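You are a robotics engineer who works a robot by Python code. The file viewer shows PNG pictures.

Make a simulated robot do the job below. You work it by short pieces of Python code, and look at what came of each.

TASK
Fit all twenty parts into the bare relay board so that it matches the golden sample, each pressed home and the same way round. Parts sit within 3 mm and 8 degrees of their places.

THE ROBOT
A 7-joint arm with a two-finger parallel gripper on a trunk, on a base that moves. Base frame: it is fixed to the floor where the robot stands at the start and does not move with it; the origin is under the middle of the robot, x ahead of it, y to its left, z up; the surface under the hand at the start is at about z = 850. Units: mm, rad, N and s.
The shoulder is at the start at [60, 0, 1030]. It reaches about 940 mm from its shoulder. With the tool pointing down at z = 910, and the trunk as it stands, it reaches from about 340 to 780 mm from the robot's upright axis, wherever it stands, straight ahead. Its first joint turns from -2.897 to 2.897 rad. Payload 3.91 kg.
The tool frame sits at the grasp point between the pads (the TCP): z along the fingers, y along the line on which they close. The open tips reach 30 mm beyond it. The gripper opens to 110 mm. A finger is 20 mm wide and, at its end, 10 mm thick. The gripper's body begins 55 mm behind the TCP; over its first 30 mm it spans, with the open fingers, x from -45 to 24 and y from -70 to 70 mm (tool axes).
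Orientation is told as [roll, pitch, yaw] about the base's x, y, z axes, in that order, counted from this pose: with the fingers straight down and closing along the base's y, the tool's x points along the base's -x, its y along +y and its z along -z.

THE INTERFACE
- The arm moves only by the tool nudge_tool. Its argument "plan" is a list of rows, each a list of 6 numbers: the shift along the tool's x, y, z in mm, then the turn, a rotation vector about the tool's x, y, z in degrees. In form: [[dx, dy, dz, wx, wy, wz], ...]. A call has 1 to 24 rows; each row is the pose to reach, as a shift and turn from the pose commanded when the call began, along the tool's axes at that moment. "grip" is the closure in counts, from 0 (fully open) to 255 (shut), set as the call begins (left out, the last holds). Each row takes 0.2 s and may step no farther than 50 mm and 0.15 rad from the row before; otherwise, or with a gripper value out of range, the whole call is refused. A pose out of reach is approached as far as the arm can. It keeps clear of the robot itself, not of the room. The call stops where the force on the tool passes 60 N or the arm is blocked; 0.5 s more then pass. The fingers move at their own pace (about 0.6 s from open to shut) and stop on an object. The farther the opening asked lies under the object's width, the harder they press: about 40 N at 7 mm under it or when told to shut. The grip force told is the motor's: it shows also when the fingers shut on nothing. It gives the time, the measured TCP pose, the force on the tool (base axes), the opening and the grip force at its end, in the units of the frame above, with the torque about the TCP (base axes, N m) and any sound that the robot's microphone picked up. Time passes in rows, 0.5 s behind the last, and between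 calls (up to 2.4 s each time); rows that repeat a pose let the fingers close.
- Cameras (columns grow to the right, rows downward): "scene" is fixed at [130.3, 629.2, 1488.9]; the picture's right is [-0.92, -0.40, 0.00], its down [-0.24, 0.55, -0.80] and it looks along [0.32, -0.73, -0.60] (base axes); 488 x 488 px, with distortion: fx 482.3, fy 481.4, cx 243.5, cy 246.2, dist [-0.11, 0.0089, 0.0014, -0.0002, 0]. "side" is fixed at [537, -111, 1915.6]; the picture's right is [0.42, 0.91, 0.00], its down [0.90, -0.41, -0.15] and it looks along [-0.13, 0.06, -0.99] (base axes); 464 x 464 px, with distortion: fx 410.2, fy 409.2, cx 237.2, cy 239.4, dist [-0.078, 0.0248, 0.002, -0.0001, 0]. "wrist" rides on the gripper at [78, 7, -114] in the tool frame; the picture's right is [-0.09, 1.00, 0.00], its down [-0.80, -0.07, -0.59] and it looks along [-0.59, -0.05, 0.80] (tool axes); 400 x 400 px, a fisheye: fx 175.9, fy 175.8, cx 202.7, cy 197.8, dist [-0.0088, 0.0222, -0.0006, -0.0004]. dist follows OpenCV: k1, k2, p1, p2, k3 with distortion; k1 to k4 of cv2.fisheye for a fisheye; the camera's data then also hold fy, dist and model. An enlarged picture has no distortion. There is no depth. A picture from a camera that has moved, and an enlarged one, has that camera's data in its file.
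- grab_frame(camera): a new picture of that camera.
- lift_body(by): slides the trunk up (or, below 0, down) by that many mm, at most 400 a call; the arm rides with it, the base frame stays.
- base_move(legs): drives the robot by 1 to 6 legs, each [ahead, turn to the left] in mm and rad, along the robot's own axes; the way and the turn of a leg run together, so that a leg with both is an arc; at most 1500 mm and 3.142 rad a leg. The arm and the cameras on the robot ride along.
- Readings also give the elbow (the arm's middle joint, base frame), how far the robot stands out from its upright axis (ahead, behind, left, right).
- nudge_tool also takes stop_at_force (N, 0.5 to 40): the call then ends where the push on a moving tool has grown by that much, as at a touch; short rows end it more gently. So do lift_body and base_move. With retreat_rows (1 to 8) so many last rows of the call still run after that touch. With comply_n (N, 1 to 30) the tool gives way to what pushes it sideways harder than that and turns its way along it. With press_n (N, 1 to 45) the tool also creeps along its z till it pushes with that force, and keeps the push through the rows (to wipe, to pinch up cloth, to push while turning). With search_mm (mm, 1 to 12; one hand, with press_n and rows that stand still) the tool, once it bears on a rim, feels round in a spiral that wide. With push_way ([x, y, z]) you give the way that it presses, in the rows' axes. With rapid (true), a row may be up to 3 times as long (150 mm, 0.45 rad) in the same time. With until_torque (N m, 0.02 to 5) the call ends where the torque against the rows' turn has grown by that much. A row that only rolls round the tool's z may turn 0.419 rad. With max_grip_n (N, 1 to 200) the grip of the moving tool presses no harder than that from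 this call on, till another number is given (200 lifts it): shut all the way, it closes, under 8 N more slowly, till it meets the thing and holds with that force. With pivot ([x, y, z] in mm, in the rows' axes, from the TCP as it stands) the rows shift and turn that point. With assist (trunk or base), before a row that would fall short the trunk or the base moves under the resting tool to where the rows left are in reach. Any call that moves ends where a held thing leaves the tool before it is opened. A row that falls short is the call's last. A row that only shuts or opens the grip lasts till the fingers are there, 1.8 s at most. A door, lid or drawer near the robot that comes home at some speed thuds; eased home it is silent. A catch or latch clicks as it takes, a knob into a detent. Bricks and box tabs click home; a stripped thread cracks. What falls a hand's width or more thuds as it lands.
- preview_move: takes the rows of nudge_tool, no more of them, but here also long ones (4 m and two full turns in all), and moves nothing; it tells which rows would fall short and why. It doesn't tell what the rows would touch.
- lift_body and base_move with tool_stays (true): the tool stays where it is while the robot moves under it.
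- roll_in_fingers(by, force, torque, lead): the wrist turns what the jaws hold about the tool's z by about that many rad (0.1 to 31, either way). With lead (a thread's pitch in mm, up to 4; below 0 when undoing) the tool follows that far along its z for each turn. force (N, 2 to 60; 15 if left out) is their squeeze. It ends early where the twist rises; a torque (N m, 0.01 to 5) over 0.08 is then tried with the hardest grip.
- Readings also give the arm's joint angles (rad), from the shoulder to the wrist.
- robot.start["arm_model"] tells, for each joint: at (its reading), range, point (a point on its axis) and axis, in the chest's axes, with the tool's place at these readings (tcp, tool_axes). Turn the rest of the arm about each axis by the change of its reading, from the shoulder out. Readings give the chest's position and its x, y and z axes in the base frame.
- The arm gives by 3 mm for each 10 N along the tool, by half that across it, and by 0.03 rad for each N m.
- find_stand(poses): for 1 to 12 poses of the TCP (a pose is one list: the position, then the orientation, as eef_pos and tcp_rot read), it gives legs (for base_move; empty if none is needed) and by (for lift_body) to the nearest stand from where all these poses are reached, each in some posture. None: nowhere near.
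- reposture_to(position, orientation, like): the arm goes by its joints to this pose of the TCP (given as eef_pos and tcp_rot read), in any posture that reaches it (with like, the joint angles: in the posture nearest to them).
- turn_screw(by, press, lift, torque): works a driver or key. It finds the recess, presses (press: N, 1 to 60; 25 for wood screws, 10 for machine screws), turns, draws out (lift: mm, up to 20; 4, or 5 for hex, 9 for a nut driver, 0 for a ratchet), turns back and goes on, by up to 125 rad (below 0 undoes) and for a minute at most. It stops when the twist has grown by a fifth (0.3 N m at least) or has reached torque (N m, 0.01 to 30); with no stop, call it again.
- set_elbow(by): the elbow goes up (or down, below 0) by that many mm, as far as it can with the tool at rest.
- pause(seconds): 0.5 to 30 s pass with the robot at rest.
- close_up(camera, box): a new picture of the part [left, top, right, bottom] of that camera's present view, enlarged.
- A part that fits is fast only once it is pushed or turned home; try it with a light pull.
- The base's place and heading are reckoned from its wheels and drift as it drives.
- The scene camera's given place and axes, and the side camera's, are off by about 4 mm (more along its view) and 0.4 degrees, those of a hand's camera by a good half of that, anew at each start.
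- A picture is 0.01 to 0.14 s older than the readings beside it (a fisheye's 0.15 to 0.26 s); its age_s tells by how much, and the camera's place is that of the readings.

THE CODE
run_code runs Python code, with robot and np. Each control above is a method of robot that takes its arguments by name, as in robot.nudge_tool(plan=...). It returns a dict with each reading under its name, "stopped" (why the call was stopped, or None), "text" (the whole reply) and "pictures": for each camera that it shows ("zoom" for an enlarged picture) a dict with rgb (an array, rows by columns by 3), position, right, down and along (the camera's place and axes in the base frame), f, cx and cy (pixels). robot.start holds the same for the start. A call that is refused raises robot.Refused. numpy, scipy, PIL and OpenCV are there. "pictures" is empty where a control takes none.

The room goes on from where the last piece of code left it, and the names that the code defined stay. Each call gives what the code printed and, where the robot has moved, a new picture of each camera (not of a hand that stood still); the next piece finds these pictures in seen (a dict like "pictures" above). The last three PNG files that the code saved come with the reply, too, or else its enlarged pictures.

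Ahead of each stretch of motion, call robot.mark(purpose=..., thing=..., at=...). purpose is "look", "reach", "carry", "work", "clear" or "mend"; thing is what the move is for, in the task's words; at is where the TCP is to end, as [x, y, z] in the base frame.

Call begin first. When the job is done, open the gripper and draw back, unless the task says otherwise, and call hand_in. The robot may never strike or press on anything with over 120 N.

Request:
begin()

```text
The code runs in /workdir/runs/start0.
clock: 0.0
eef_pos: [297.2, -286.1, 1120.4]
tcp_rot: [-0.002, 0.0, -0.001]
force: [-1.1, 0.7, -0.8]
wrist_torque: [0.02, 0.01, 0.02]
finger_gap: 110.1
grasp_force: 0.0
joint angles: [-0.494, -0.091, -1.304, 1.946, -0.094, 1.222, -0.777]
elbow: [55.3, -45.2, 1409.2]
trunk travel left (down, up): [-475.0, 135.0]
robot x, y, heading: [-1.4, -0.9, 0.0]
stands out: [352.0, 250.0, 258.0, 356.0]
chest position: [0.2, -0.9, 1030.1]
chest axes: [[1.0, 0.0, 0.0], [0.0, 1.0, 0.0], [0.0, 0.0, 1.0]]
at 0 s; pictures: scene, wrist, side
```

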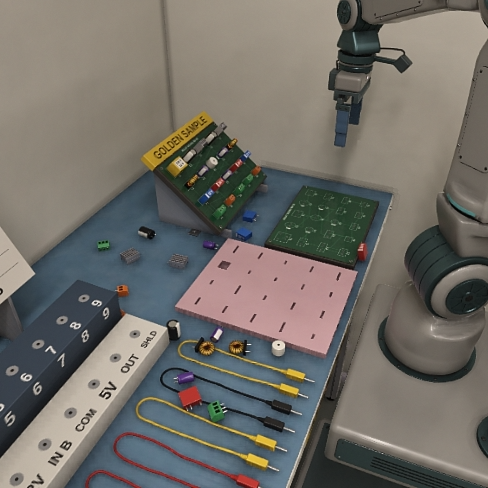

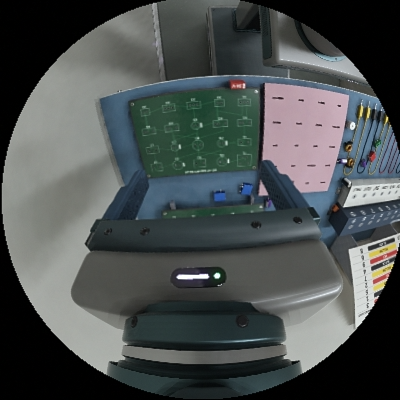

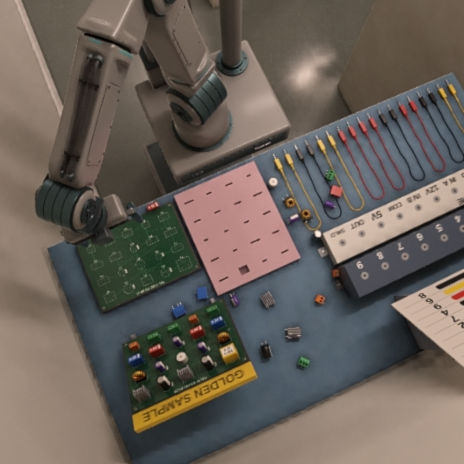

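```python
import numpy as np, cv2, json
from PIL import Image
print(robot.start.keys())
for k,v in robot.start.items():
    if k not in ('pictures','text'): print(k, v)
for c,p in robot.start['pictures'].items():
    print(c,{k:(v if k!='rgb' else v.shape) for k,v in p.items()})
r=robot.close_up(camera='side',box=[110,290,270,450])
print({k:(v if k!='rgb' else v.shape) for k,v in r['pictures']['zoom'].items()})
r=robot.close_up(camera='side',box=[65,180,215,330])
r=robot.close_up(camera='scene',box=[135,105,275,245])
```

```text
dict_keys(['stopped', 'text', 'clock', 'eef_pos', 'tcp_rot', 'force', 'wrist_torque', 'finger_gap', 'grasp_force', 'joint angles', 'elbow', 'trunk travel left (down, up)', 'robot x, y, heading', 'stands out', 'chest position', 'chest axes', 'pictures', 'arm_model'])
stopped None
clock 0.0
eef_pos [297.2, -286.1, 1120.4]
tcp_rot [-0.002, 0.0, -0.001]
force [-1.1, 0.7, -0.8]
wrist_torque [0.02, 0.01, 0.02]
finger_gap 110.1
grasp_force 0.0
joint angles [-0.494, -0.091, -1.304, 1.946, -0.094, 1.222, -0.777]
elbow [55.3, -45.2, 1409.2]
trunk travel left (down, up) [-475.0, 135.0]
robot x, y, heading [-1.4, -0.9, 0.0]
stands out [352.0, 250.0, 258.0, 356.0]
chest position [0.2, -0.9, 1030.1]
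chest axes [[1.0, 0.0, 0.0], [0.0, 1.0, 0.0], [0.0, 0.0, 1.0]]
arm_model {'at': [-0.49375, -0.09146, -1.30289, 1.94569, -0.0939, 1.22173, -0.77597], 'range': [[-2.86234, 2.86234], [-1.46608, 2.05949], [-2.56563, 2.56563], [0.03491, 2.56563], [-2.86234, 2.86234], [-2.00713, 2.00713], [-3.00197, 3.00197]], 'point': [[60.0, 0.0, -159.9], [60.0, 0.0, 0.1], [50.8, -4.9, 113.6], [55.5, -43.8, 379.4], [137.3, -129.1, 376.4], [296.9, -285.7, 295.0], [296.9, -285.7, 225.0]], 'axis': [[0.0, 0.0, -1.0], [-0.4739, 0.8806, 0.0], [-0.0804, -0.0433, 0.9958], [0.7202, 0.6881, 0.088], [0.6707, -0.6582, -0.3421], [0.7004, 0.7137, -0.0001], [-0.0001, 0.0, -1.0]], 'slides': [False, False, False, False, False, False, False], 'tcp': [296.9, -285.7, 90.0], 'tool_axes': [[-1.0, 0.0, 0.0001], [0.0, 1.0, 0.0], [-0.0001, 0.0, -1.0]]}
scene {'position': array([ 130.3,  629.2, 1488.9]), 'right': array([-0.9161, -0.401 ,  0.    ]), 'down': array([-0.2419,  0.5527, -0.7975]), 'along': array([ 0.3198, -0.7306, -0.6033]), 'f': 482.3, 'cx': 243.5, 'cy': 246.2, 'fy': 481.4, 'dist': array([-0.11  ,  0.0089,  0.0014, -0.0002,  0.    ]), 'model': 'radial', 'age_s': 0.062, 'rgb': (488, 488, 3)}
wrist {'position': array([ 219.8, -278.5, 1233.6]), 'right': array([ 8.640e-02,  9.962e-01, -5.000e-04]), 'down': array([ 0.8011, -0.0691,  0.5945]), 'along': array([ 0.5922, -0.0518, -0.8042]), 'f': 175.9, 'cx': 202.7, 'cy': 197.8, 'fy': 175.8, 'dist': array([-0.0088,  0.0222, -0.0006, -0.0004]), 'model': 'fisheye', 'age_s': 0.21, 'rgb': (400, 400, 3)}
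side {'position': array([ 537. , -111. , 1915.6]), 'right': array([0.4156, 0.9095, 0.    ]), 'down': array([ 0.8998, -0.4112, -0.1459]), 'along': array([-0.1327,  0.0607, -0.9893]), 'f': 410.2, 'cx': 237.2, 'cy': 239.4, 'fy': 409.2, 'dist': array([-0.078 ,  0.0248,  0.002 , -0.0001,  0.    ]), 'model': 'radial', 'age_s': 0.068, 'rgb': (464, 464, 3)}
{'position': array([ 537. , -111. , 1915.6]), 'right': array([0.4156, 0.9095, 0.    ]), 'down': array([ 0.8998, -0.4112, -0.1459]), 'along': array([-0.1327,  0.0607, -0.9893]), 'f': 1152.3, 'cx': 368.0, 'cy': -142.6, 'age_s': 0.068, 'rgb': (464, 464, 3)}
at 0 s; pictures: 002_zoom.png, 003_zoom.png, 004_zoom.png
```

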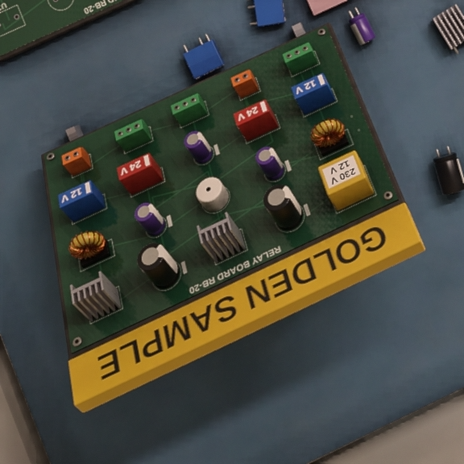

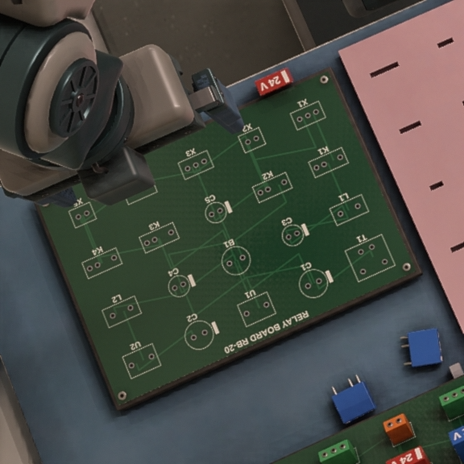

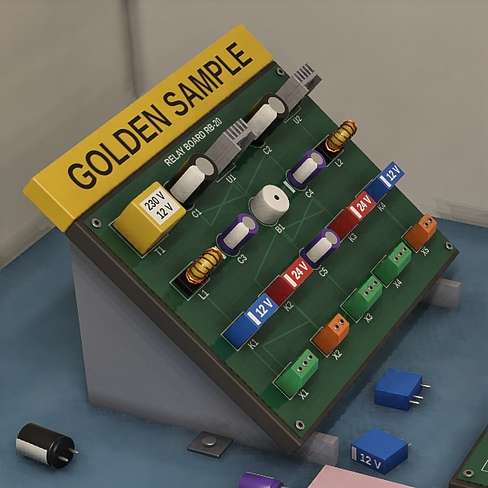

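```python
import os
def zoom(cam,box,name=None,scale=1):
    r=robot.close_up(camera=cam,box=[int(b) for b in box])
    p=r['pictures']['zoom']
    if name: 
        im=Image.fromarray(p['rgb'])
        if scale!=1: im=im.resize((int(im.width*scale),int(im.height*scale)),Image.LANCZOS)
        im.save(name)
    return p
zA=zoom('side',[255,160,355,260],'a.png',2)
zB=zoom('side',[215,275,335,395],'b.png',2)
zC=zoom('side',[295,220,375,300],'c.png',2)
```

```text
at 0 s; pictures: a.png, b.png, c.png
```

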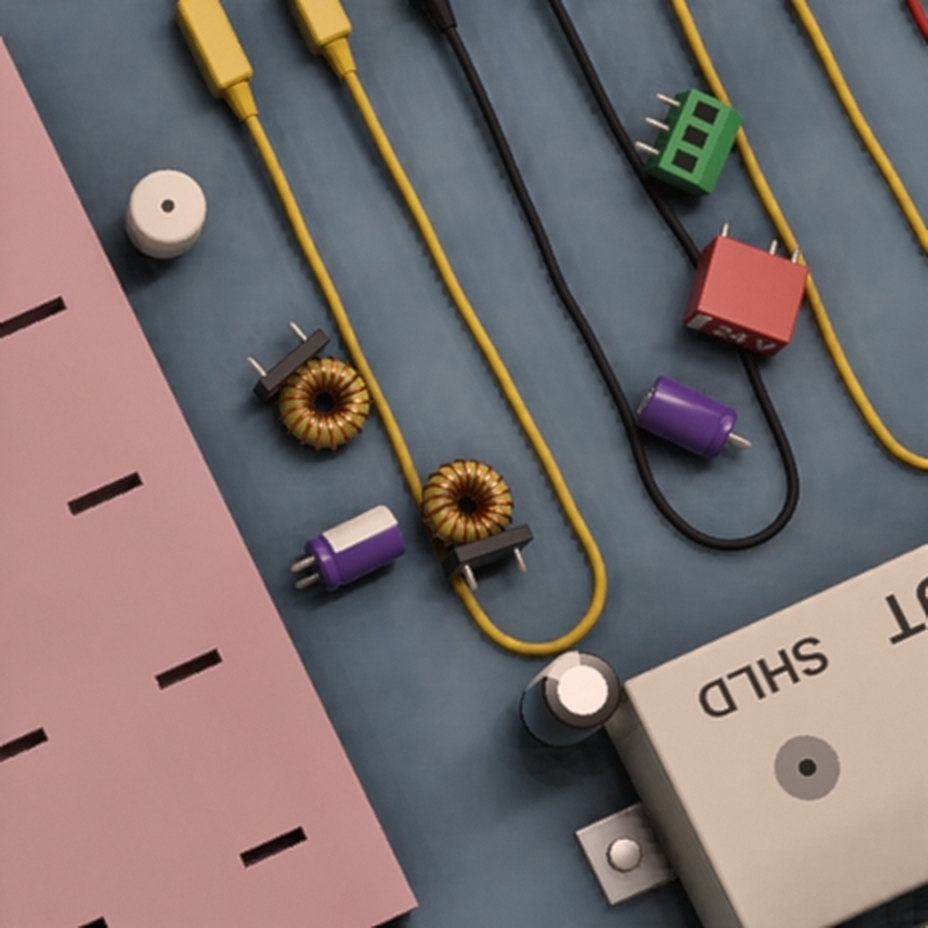

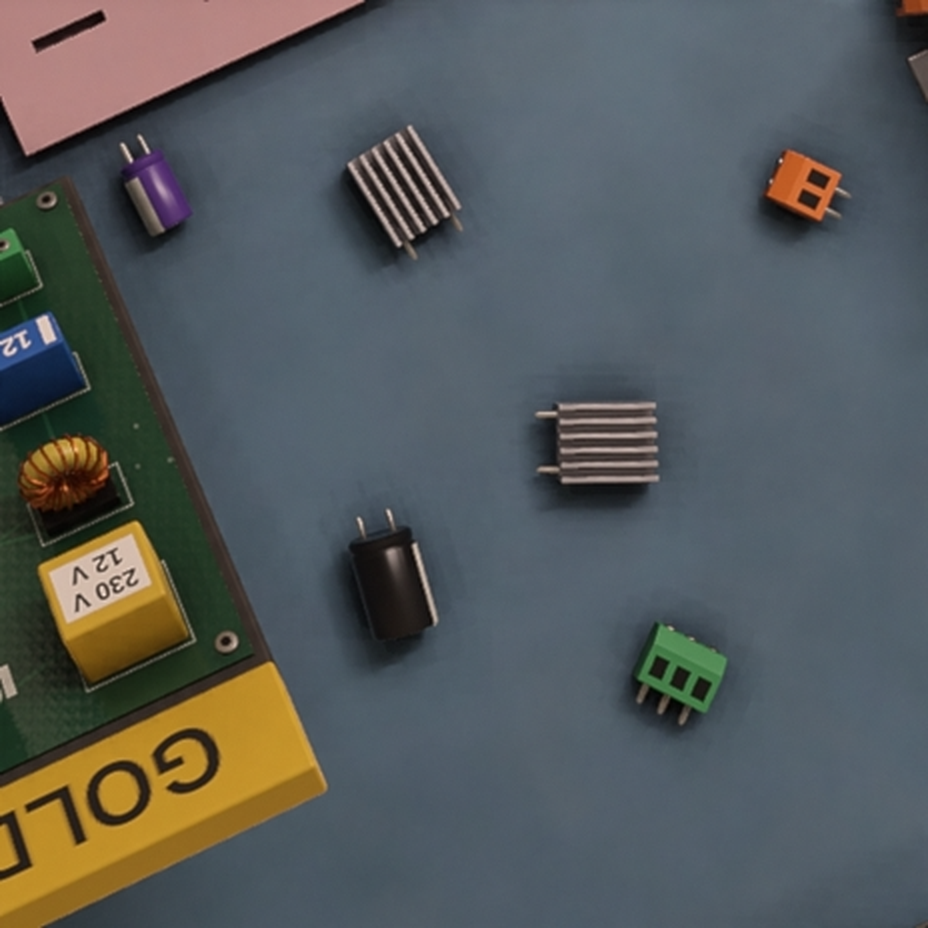

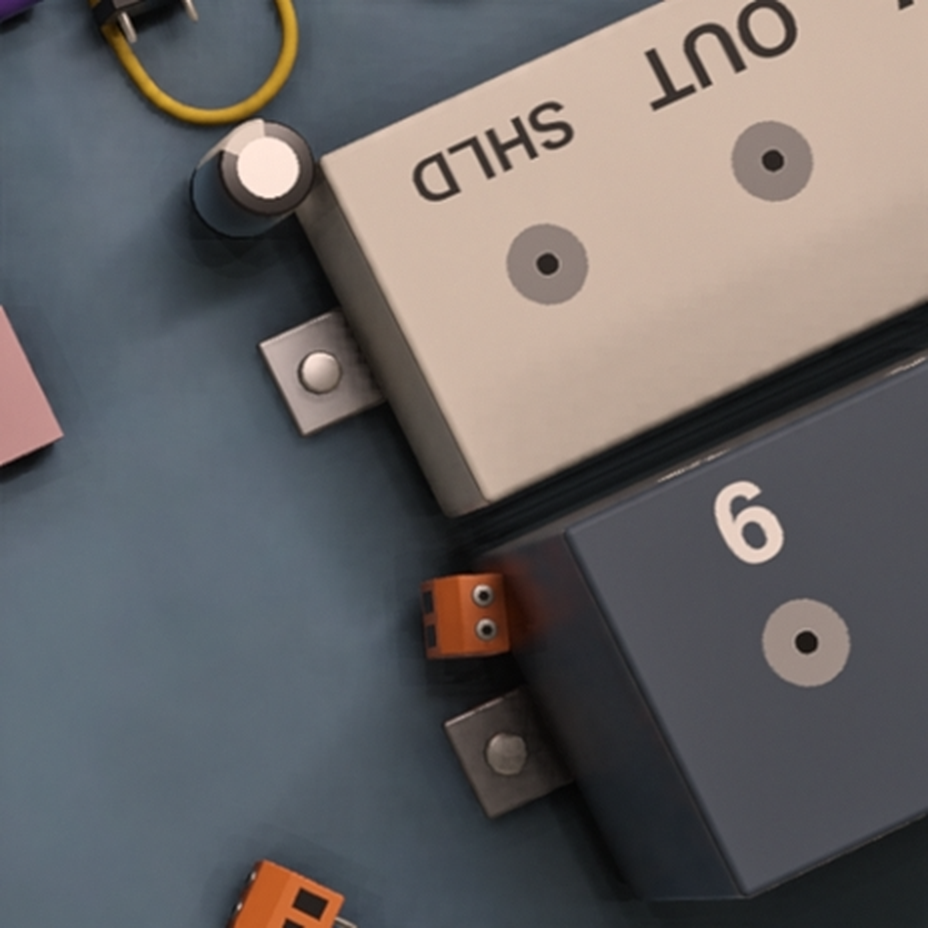

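```python
zD=zoom('scene',[155,305,295,445],'a.png',2)
zE=zoom('scene',[85,195,225,335],'b.png',2)
zF=zoom('scene',[255,165,395,305],'c.png',2)
```

```text
at 0 s; pictures: a.png, b.png, c.png
```

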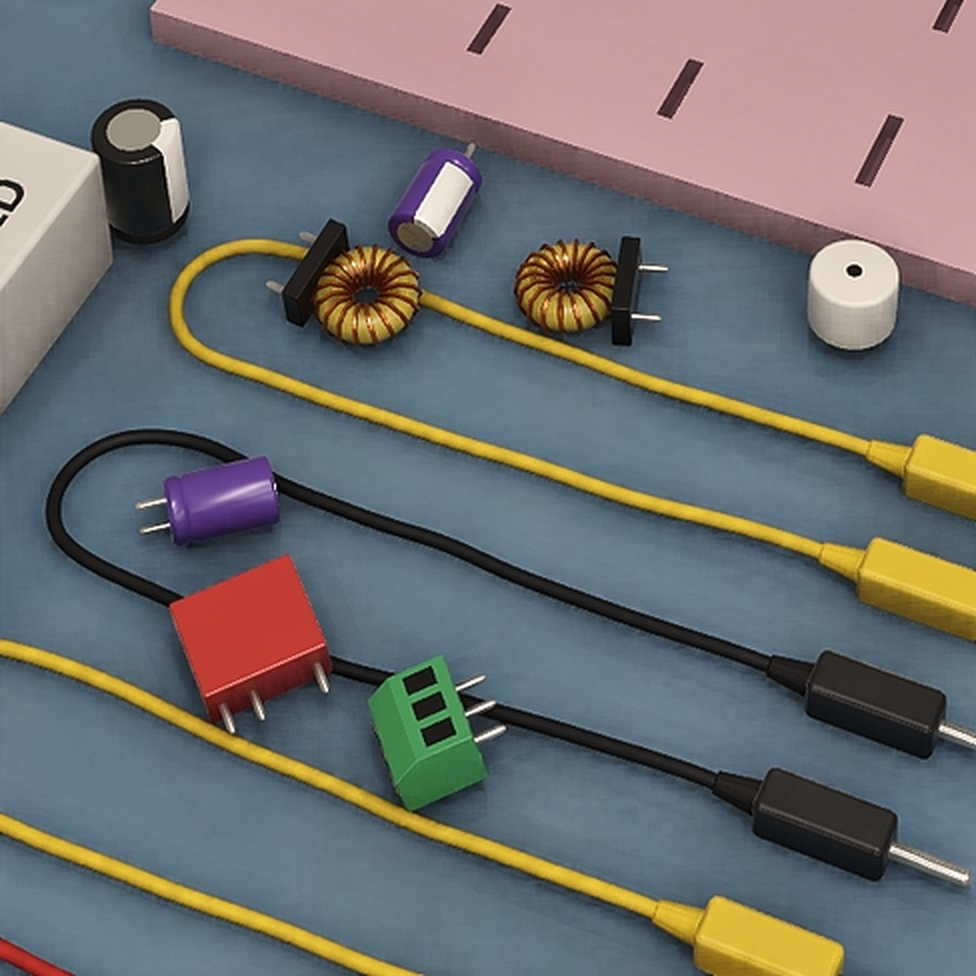

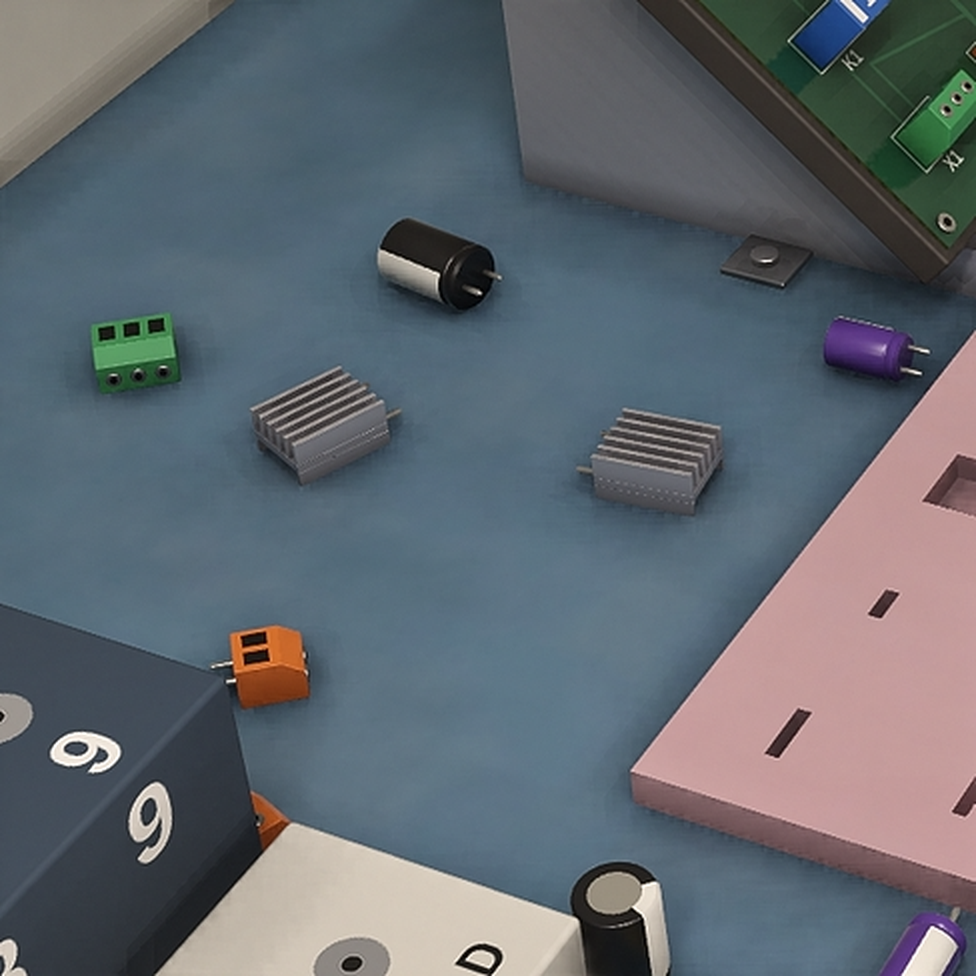

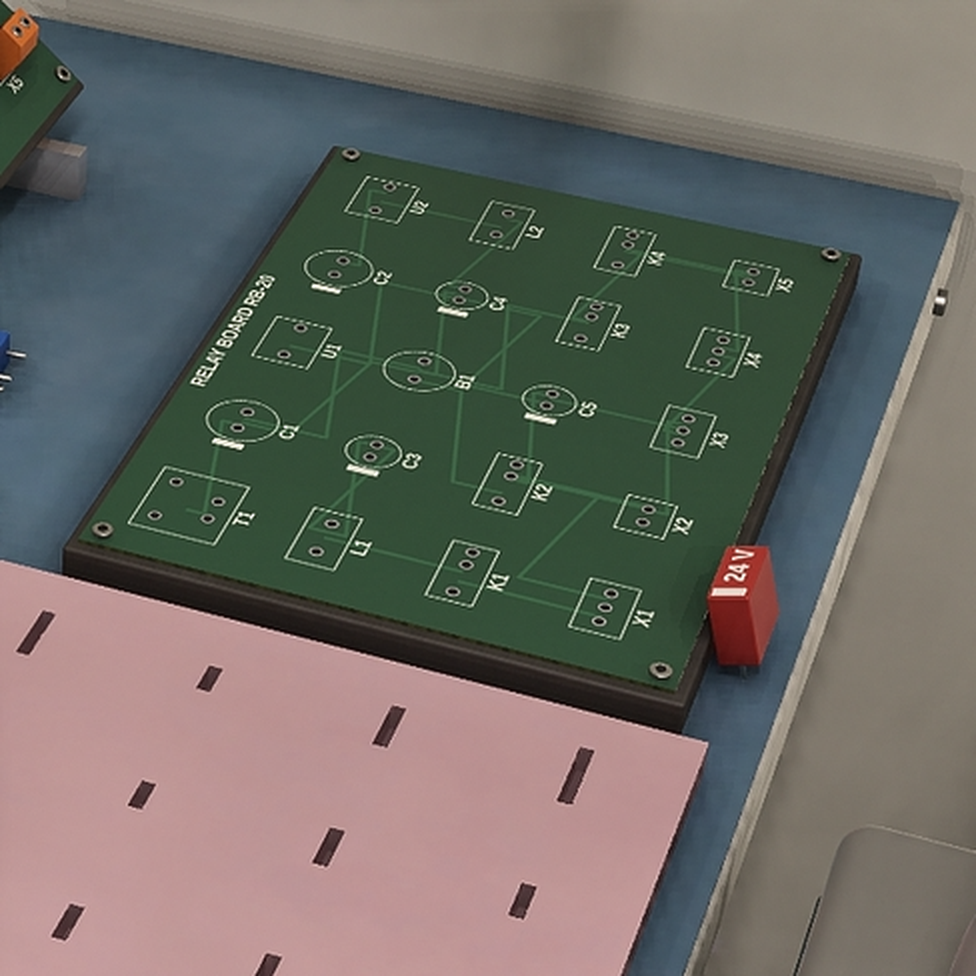

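```python
z1=zoom('side',[300,60,464,224],'a.png',2)
z2=zoom('side',[300,200,464,364],'b.png',2)
z3=zoom('side',[30,200,294,464],'c.png',2)
```

```text
at 0 s; pictures: a.png, b.png, c.png
```

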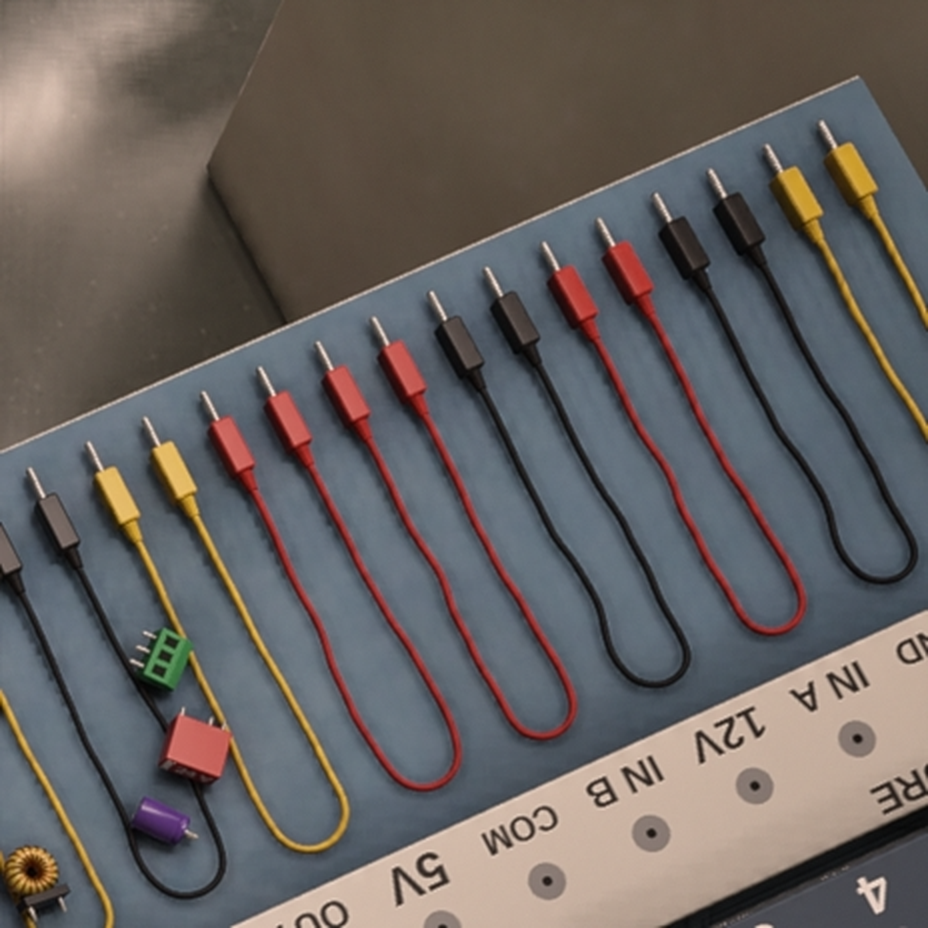

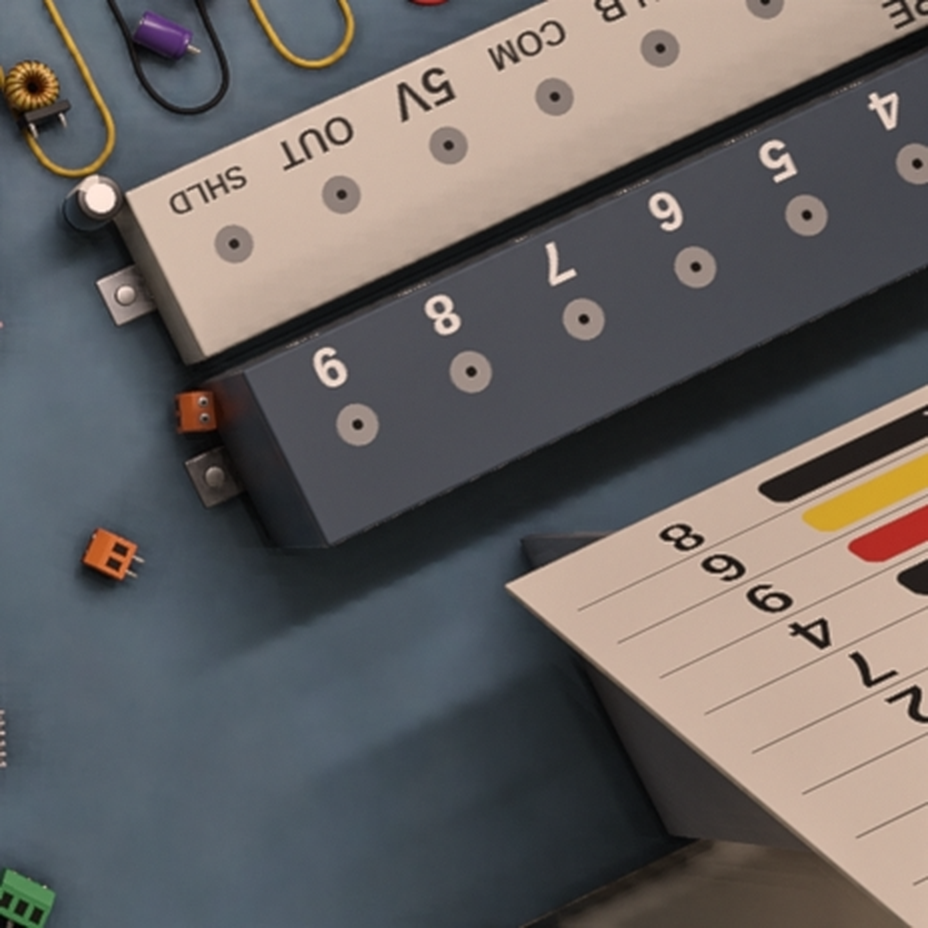

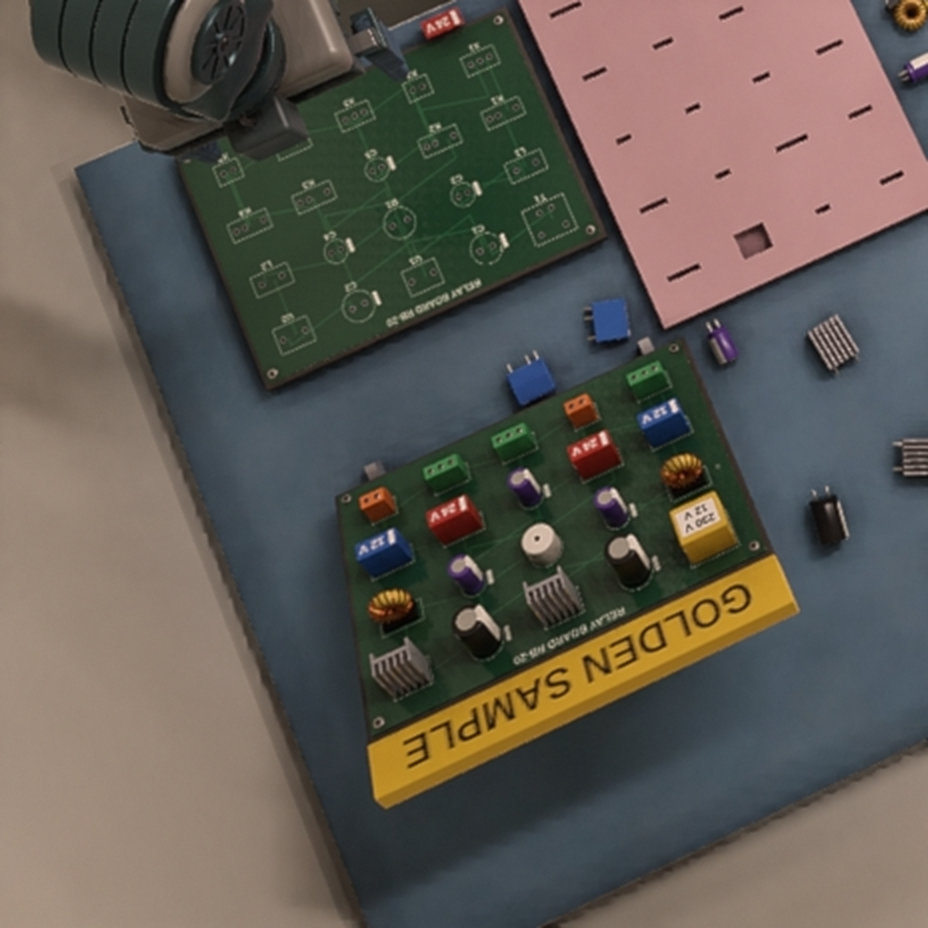

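```python
z1=zoom('scene',[0,244,244,488],'a.png',2)
z2=zoom('scene',[244,244,488,488],'b.png',2)
z3=zoom('wrist',[90,0,400,260],'c.png',2.2)
```

```text
at 0 s; pictures: a.png, b.png, c.png
```

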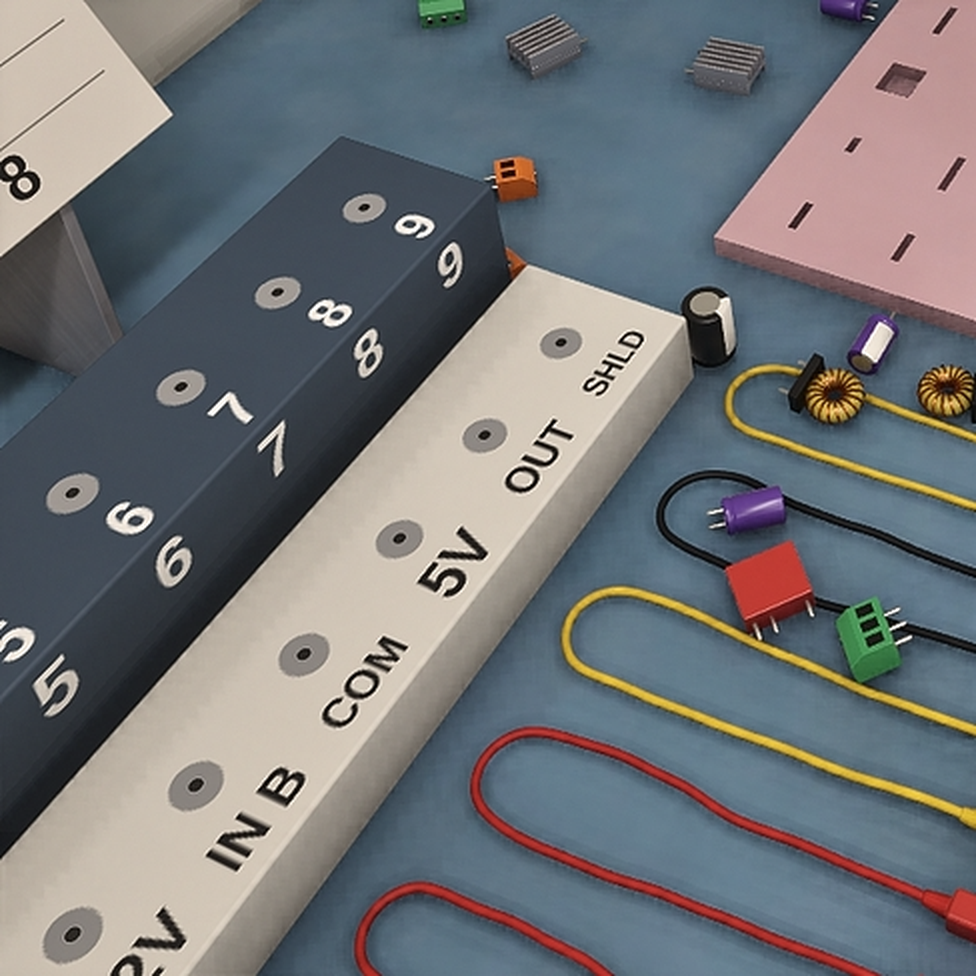

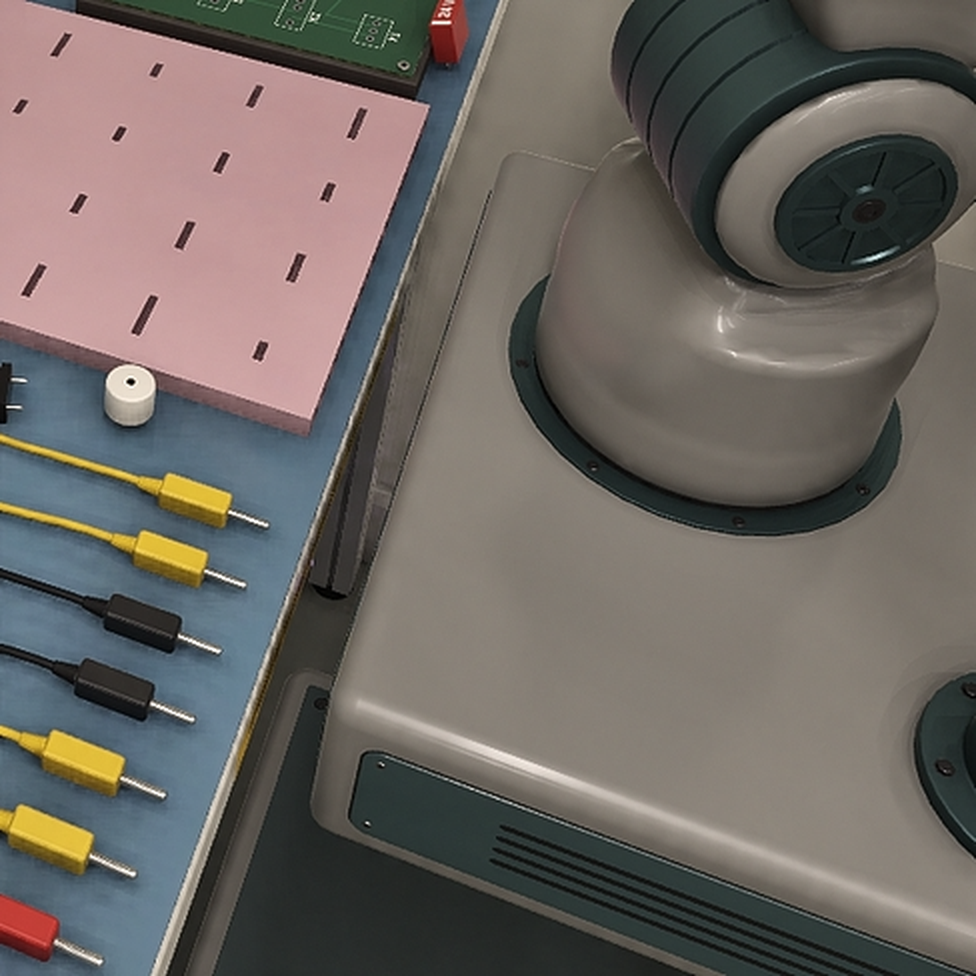

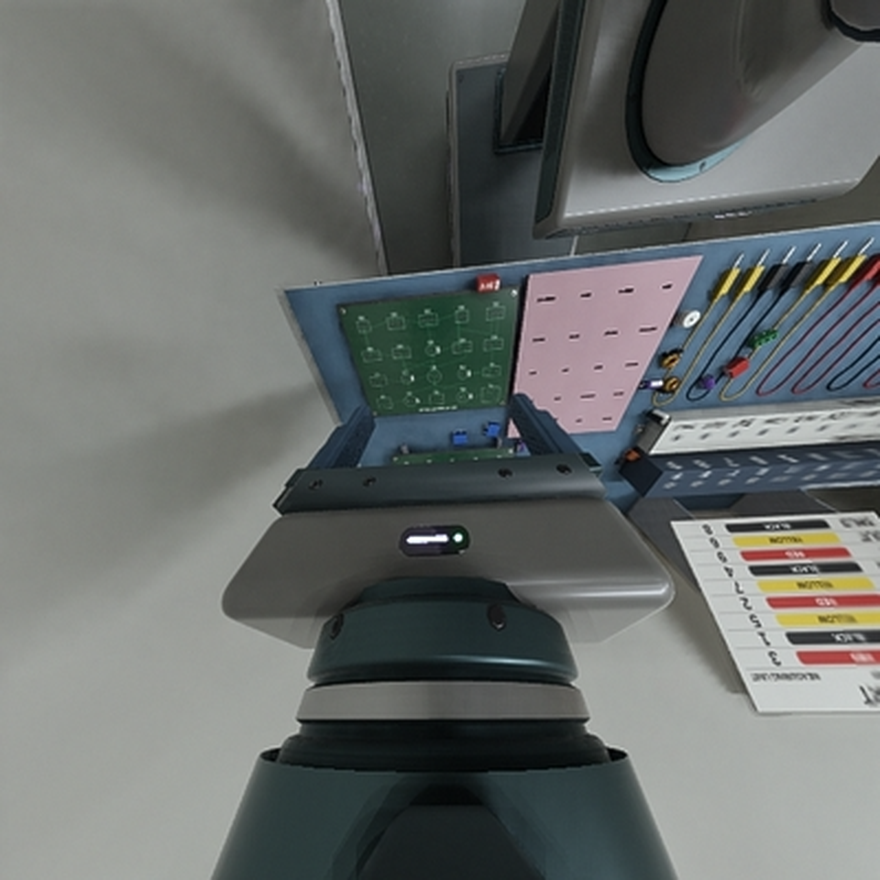

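```python
import time
def proj(p,P):
    P=np.atleast_2d(np.array(P,float))-p['position']
    x=P@p['right'];y=P@p['down'];z=P@p['along']
    m=p.get('model')
    if m=='fisheye':
        r=np.hypot(x,y);th=np.arctan2(r,z);k=p['dist']
        td=th*(1+k[0]*th**2+k[1]*th**4+k[2]*th**6+k[3]*th**8)
        s=td/np.maximum(r,1e-9)
        return np.c_[p['f']*x*s+p['cx'],p['fy']*y*s+p['cy']]
    x=x/z;y=y/z
    if m=='radial':
        k=p['dist'];r2=x*x+y*y;d=1+k[0]*r2+k[1]*r2**2+k[4]*r2**3
        x,y=x*d+2*k[2]*x*y+k[3]*(r2+2*x*x),y*d+k[2]*(r2+2*y*y)+2*k[3]*x*y
    return np.c_[p['f']*x+p['cx'],p.get('fy',p['f'])*y+p['cy']]
def ray(p,uv):
    uv=np.atleast_2d(np.array(uv,float))
    m=p.get('model')
    K=np.array([[p['f'],0,p['cx']],[0,p.get('fy',p['f']),p['cy']],[0,0,1.]])
    if m=='fisheye':
        xd=(uv[:,0]-p['cx'])/p['f'];yd=(uv[:,1]-p['cy'])/p['fy'];td=np.hypot(xd,yd);th=td.copy();k=p['dist']
        for _ in range(20): th=td/(1+k[0]*th**2+k[1]*th**4+k[2]*th**6+k[3]*th**8)
        s=np.sin(th)/np.maximum(td,1e-9);c=np.c_[xd*s,yd*s,np.cos(th)]
    elif m=='radial':
        n=cv2.undistortPoints(uv.reshape(-1,1,2),K,np.array(p['dist'])).reshape(-1,2);c=np.c_[n,np.ones(len(n))]
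    else:
        c=np.c_[(uv[:,0]-p['cx'])/p['f'],(uv[:,1]-p['cy'])/p['f'],np.ones(len(uv))]
    d=c@np.array([p['right'],p['down'],p['along']])
    return d/np.linalg.norm(d,axis=1)[:,None]
def onz(p,uv,z):
    d=ray(p,uv);t=(z-p['position'][2])/d[:,2]
    return p['position']+d*t[:,None]
def tri(obs):
    A=np.zeros((3,3));b=np.zeros(3);L=[]
    for p,uv in obs:
        d=ray(p,uv)[0];M=np.eye(3)-np.outer(d,d);A+=M;b+=M@p['position'];L.append((M,p['position']))
    X=np.linalg.solve(A,b)
    return X,[float(np.linalg.norm(M@(X-o))) for M,o in L]
t=time.time()
z=zoom('side',[200,200,277,277]);print(time.time()-t,{k:v for k,v in z.items() if k!='rgb'})
z=zoom('wrist',[170,100,236,166]);print(time.time()-t,{k:v for k,v in z.items() if k!='rgb'})
z=zoom('wrist',[300,100,366,166]);print(time.time()-t,{k:v for k,v in z.items() if k!='rgb'})
z1=zoom('side',[100,30,300,230],'a.png',2)
z2=zoom('scene',[90,90,290,290],'b.png',2)
z3=zoom('wrist',[290,150,400,260],'c.png',2.2)
```

```text
0.5297012329101562 {'position': array([ 537. , -111. , 1915.6]), 'right': array([0.4156, 0.9095, 0.    ]), 'down': array([ 0.8998, -0.4112, -0.1459]), 'along': array([-0.1327,  0.0607, -0.9893]), 'f': 2462.3, 'cx': 223.9, 'cy': 237.7, 'age_s': 0.068}
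1.099564552307129 {'position': array([ 219.8, -278.5, 1233.6]), 'right': array([ 8.640e-02,  9.962e-01, -5.000e-04]), 'down': array([ 0.8011, -0.0691,  0.5945]), 'along': array([ 0.5922, -0.0518, -0.8042]), 'f': 893.5, 'cx': 198.0, 'cy': 563.3, 'age_s': 0.21}
1.61930251121521 {'position': array([ 219.8, -278.5, 1233.6]), 'right': array([ 8.640e-02,  9.962e-01, -5.000e-04]), 'down': array([ 0.8011, -0.0691,  0.5945]), 'along': array([ 0.5922, -0.0518, -0.8042]), 'f': 435.1, 'cx': -272.5, 'cy': 445.8, 'age_s': 0.21}
at 0 s; pictures: a.png, b.png, c.png
```

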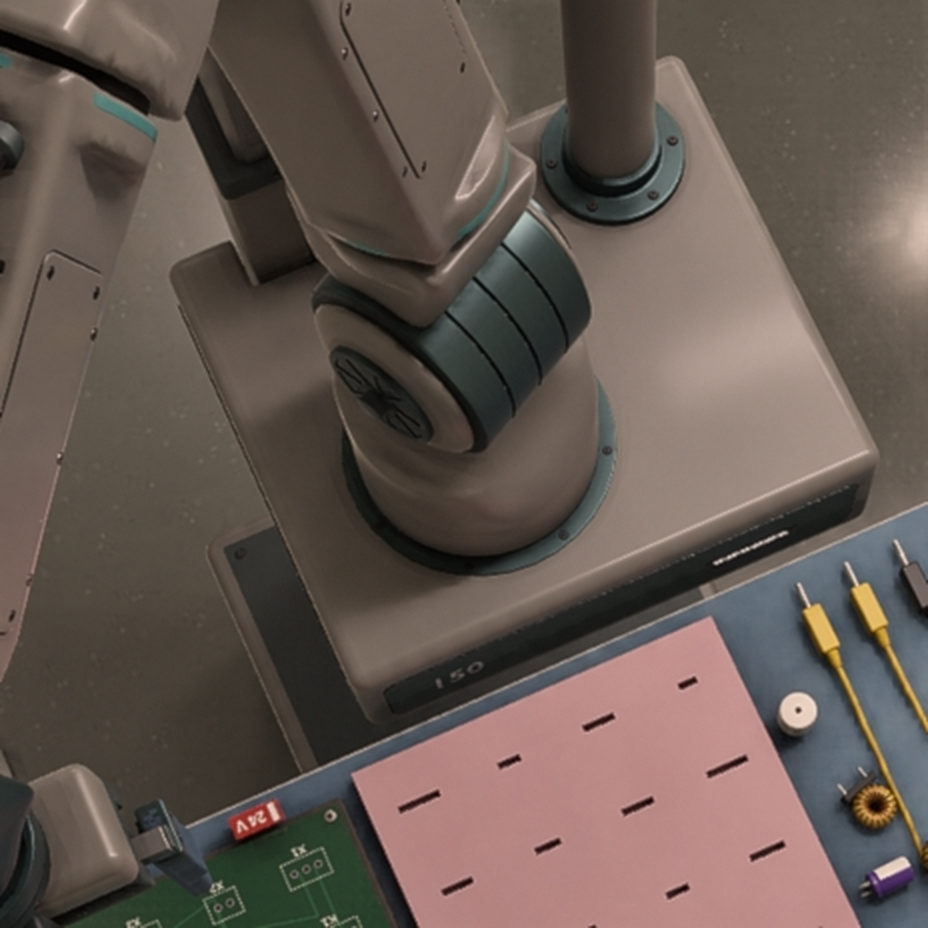

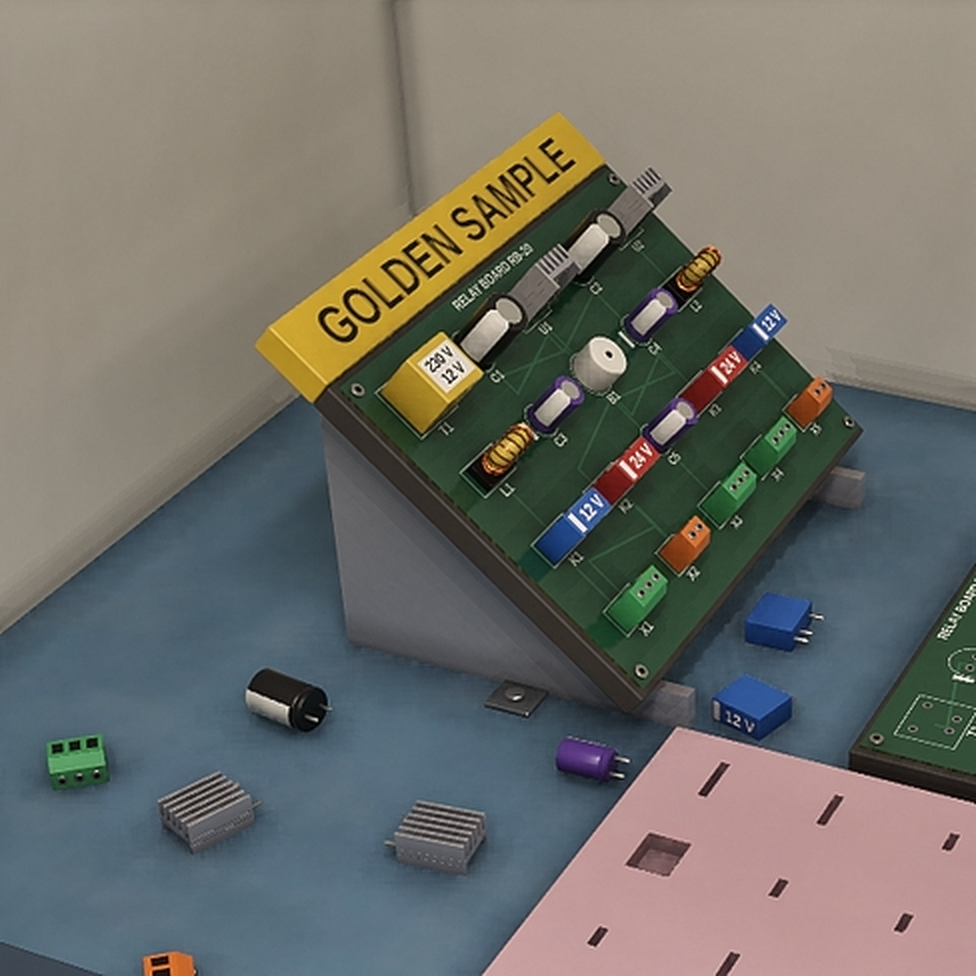

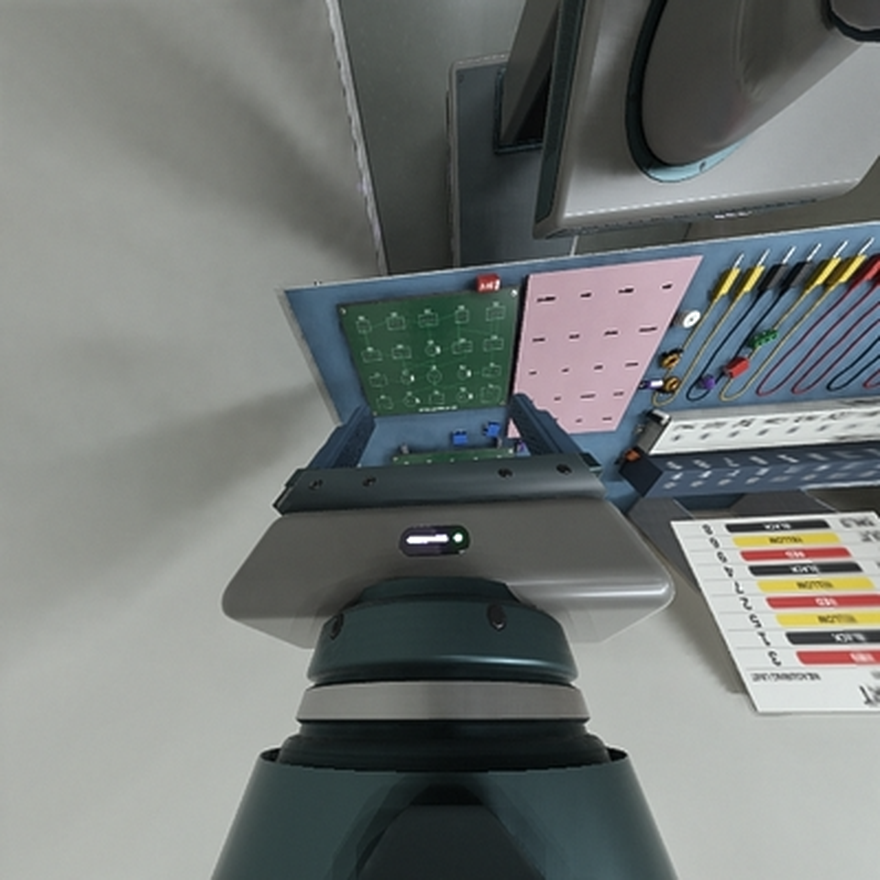

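```python
def tiles(cam,x0,y0,x1,y1,sz=77,step=66):
    T=[]
    W=robot.start['pictures'][cam]['rgb'].shape[0]
    ys=list(range(y0,max(y0+1,y1-sz+step),step));xs=list(range(x0,max(x0+1,x1-sz+step),step))
    for y in ys:
        for x in xs:
            xx=min(x,W-sz);yy=min(y,W-sz)
            T.append(zoom(cam,[xx,yy,xx+sz,yy+sz]))
    return T
t=time.time()
Tside=tiles('side',40,60,464,464)
Tscene=tiles('scene',0,100,400,488,81,70)
print(len(Tside),len(Tscene),time.time()-t)
def sample(T,P):
    # P: (h,w,3) points -> image from best tile
    h,w,_=P.shape;Q=P.reshape(-1,3);out=np.zeros((h*w,3),np.uint8);best=np.full(h*w,1e9)
    for p in T:
        uv=proj(p,Q);H,W=p['rgb'].shape[:2]
        d=np.maximum(abs(uv[:,0]-W/2),abs(uv[:,1]-H/2))/(W/2)
        d[((Q-p['position'])@p['along'])<=0]=9
        m=(d<0.995)&(d<best)
        if not m.any(): continue
        im=cv2.remap(p['rgb'],uv[:,0].reshape(h,w).astype(np.float32),uv[:,1].reshape(h,w).astype(np.float32),cv2.INTER_CUBIC).reshape(-1,3)
        out[m]=im[m];best[m]=d[m]
    return out.reshape(h,w,3)
def ortho(T,x0,x1,y0,y1,z,s,grid=50,name=None):
    # picture: up = +x, left = +y
    xs=x1-np.arange(int((x1-x0)*s))/s;ys=y1-np.arange(int((y1-y0)*s))/s
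    X,Y=np.meshgrid(xs,ys,indexing='ij');im=sample(T,np.dstack([X,Y,np.full_like(X,z)])).copy()
    if grid:
        ov=im.copy()
        for x in np.arange(np.ceil(x0/grid)*grid,x1,grid):
            r=int(round((x1-x)*s));cv2.line(ov,(0,r),(im.shape[1],r),(255,255,255),1)
        for y in np.arange(np.ceil(y0/grid)*grid,y1,grid):
            c=int(round((y1-y)*s));cv2.line(ov,(c,0),(c,im.shape[0]),(255,255,255),1)
        im=cv2.addWeighted(im,0.75,ov,0.25,0)
        for x in np.arange(np.ceil(x0/grid)*grid,x1,grid):
            cv2.putText(im,str(int(x)),(2,int((x1-x)*s)-2),0,0.4,(255,255,0),1)
        for y in np.arange(np.ceil(y0/grid)*grid,y1,grid):
            cv2.putText(im,str(int(y)),(int((y1-y)*s)+2,12),0,0.4,(255,255,0),1)
    if name: Image.fromarray(im).save(name)
    return im
ortho(Tside,150,900,-520,720,850,1.1,name='a.png');ortho(Tscene,150,900,-520,720,850,1.1,name='b.png');
```

```text
42 36 37.022481203079224
at 0 s; pictures: a.png, b.png
```

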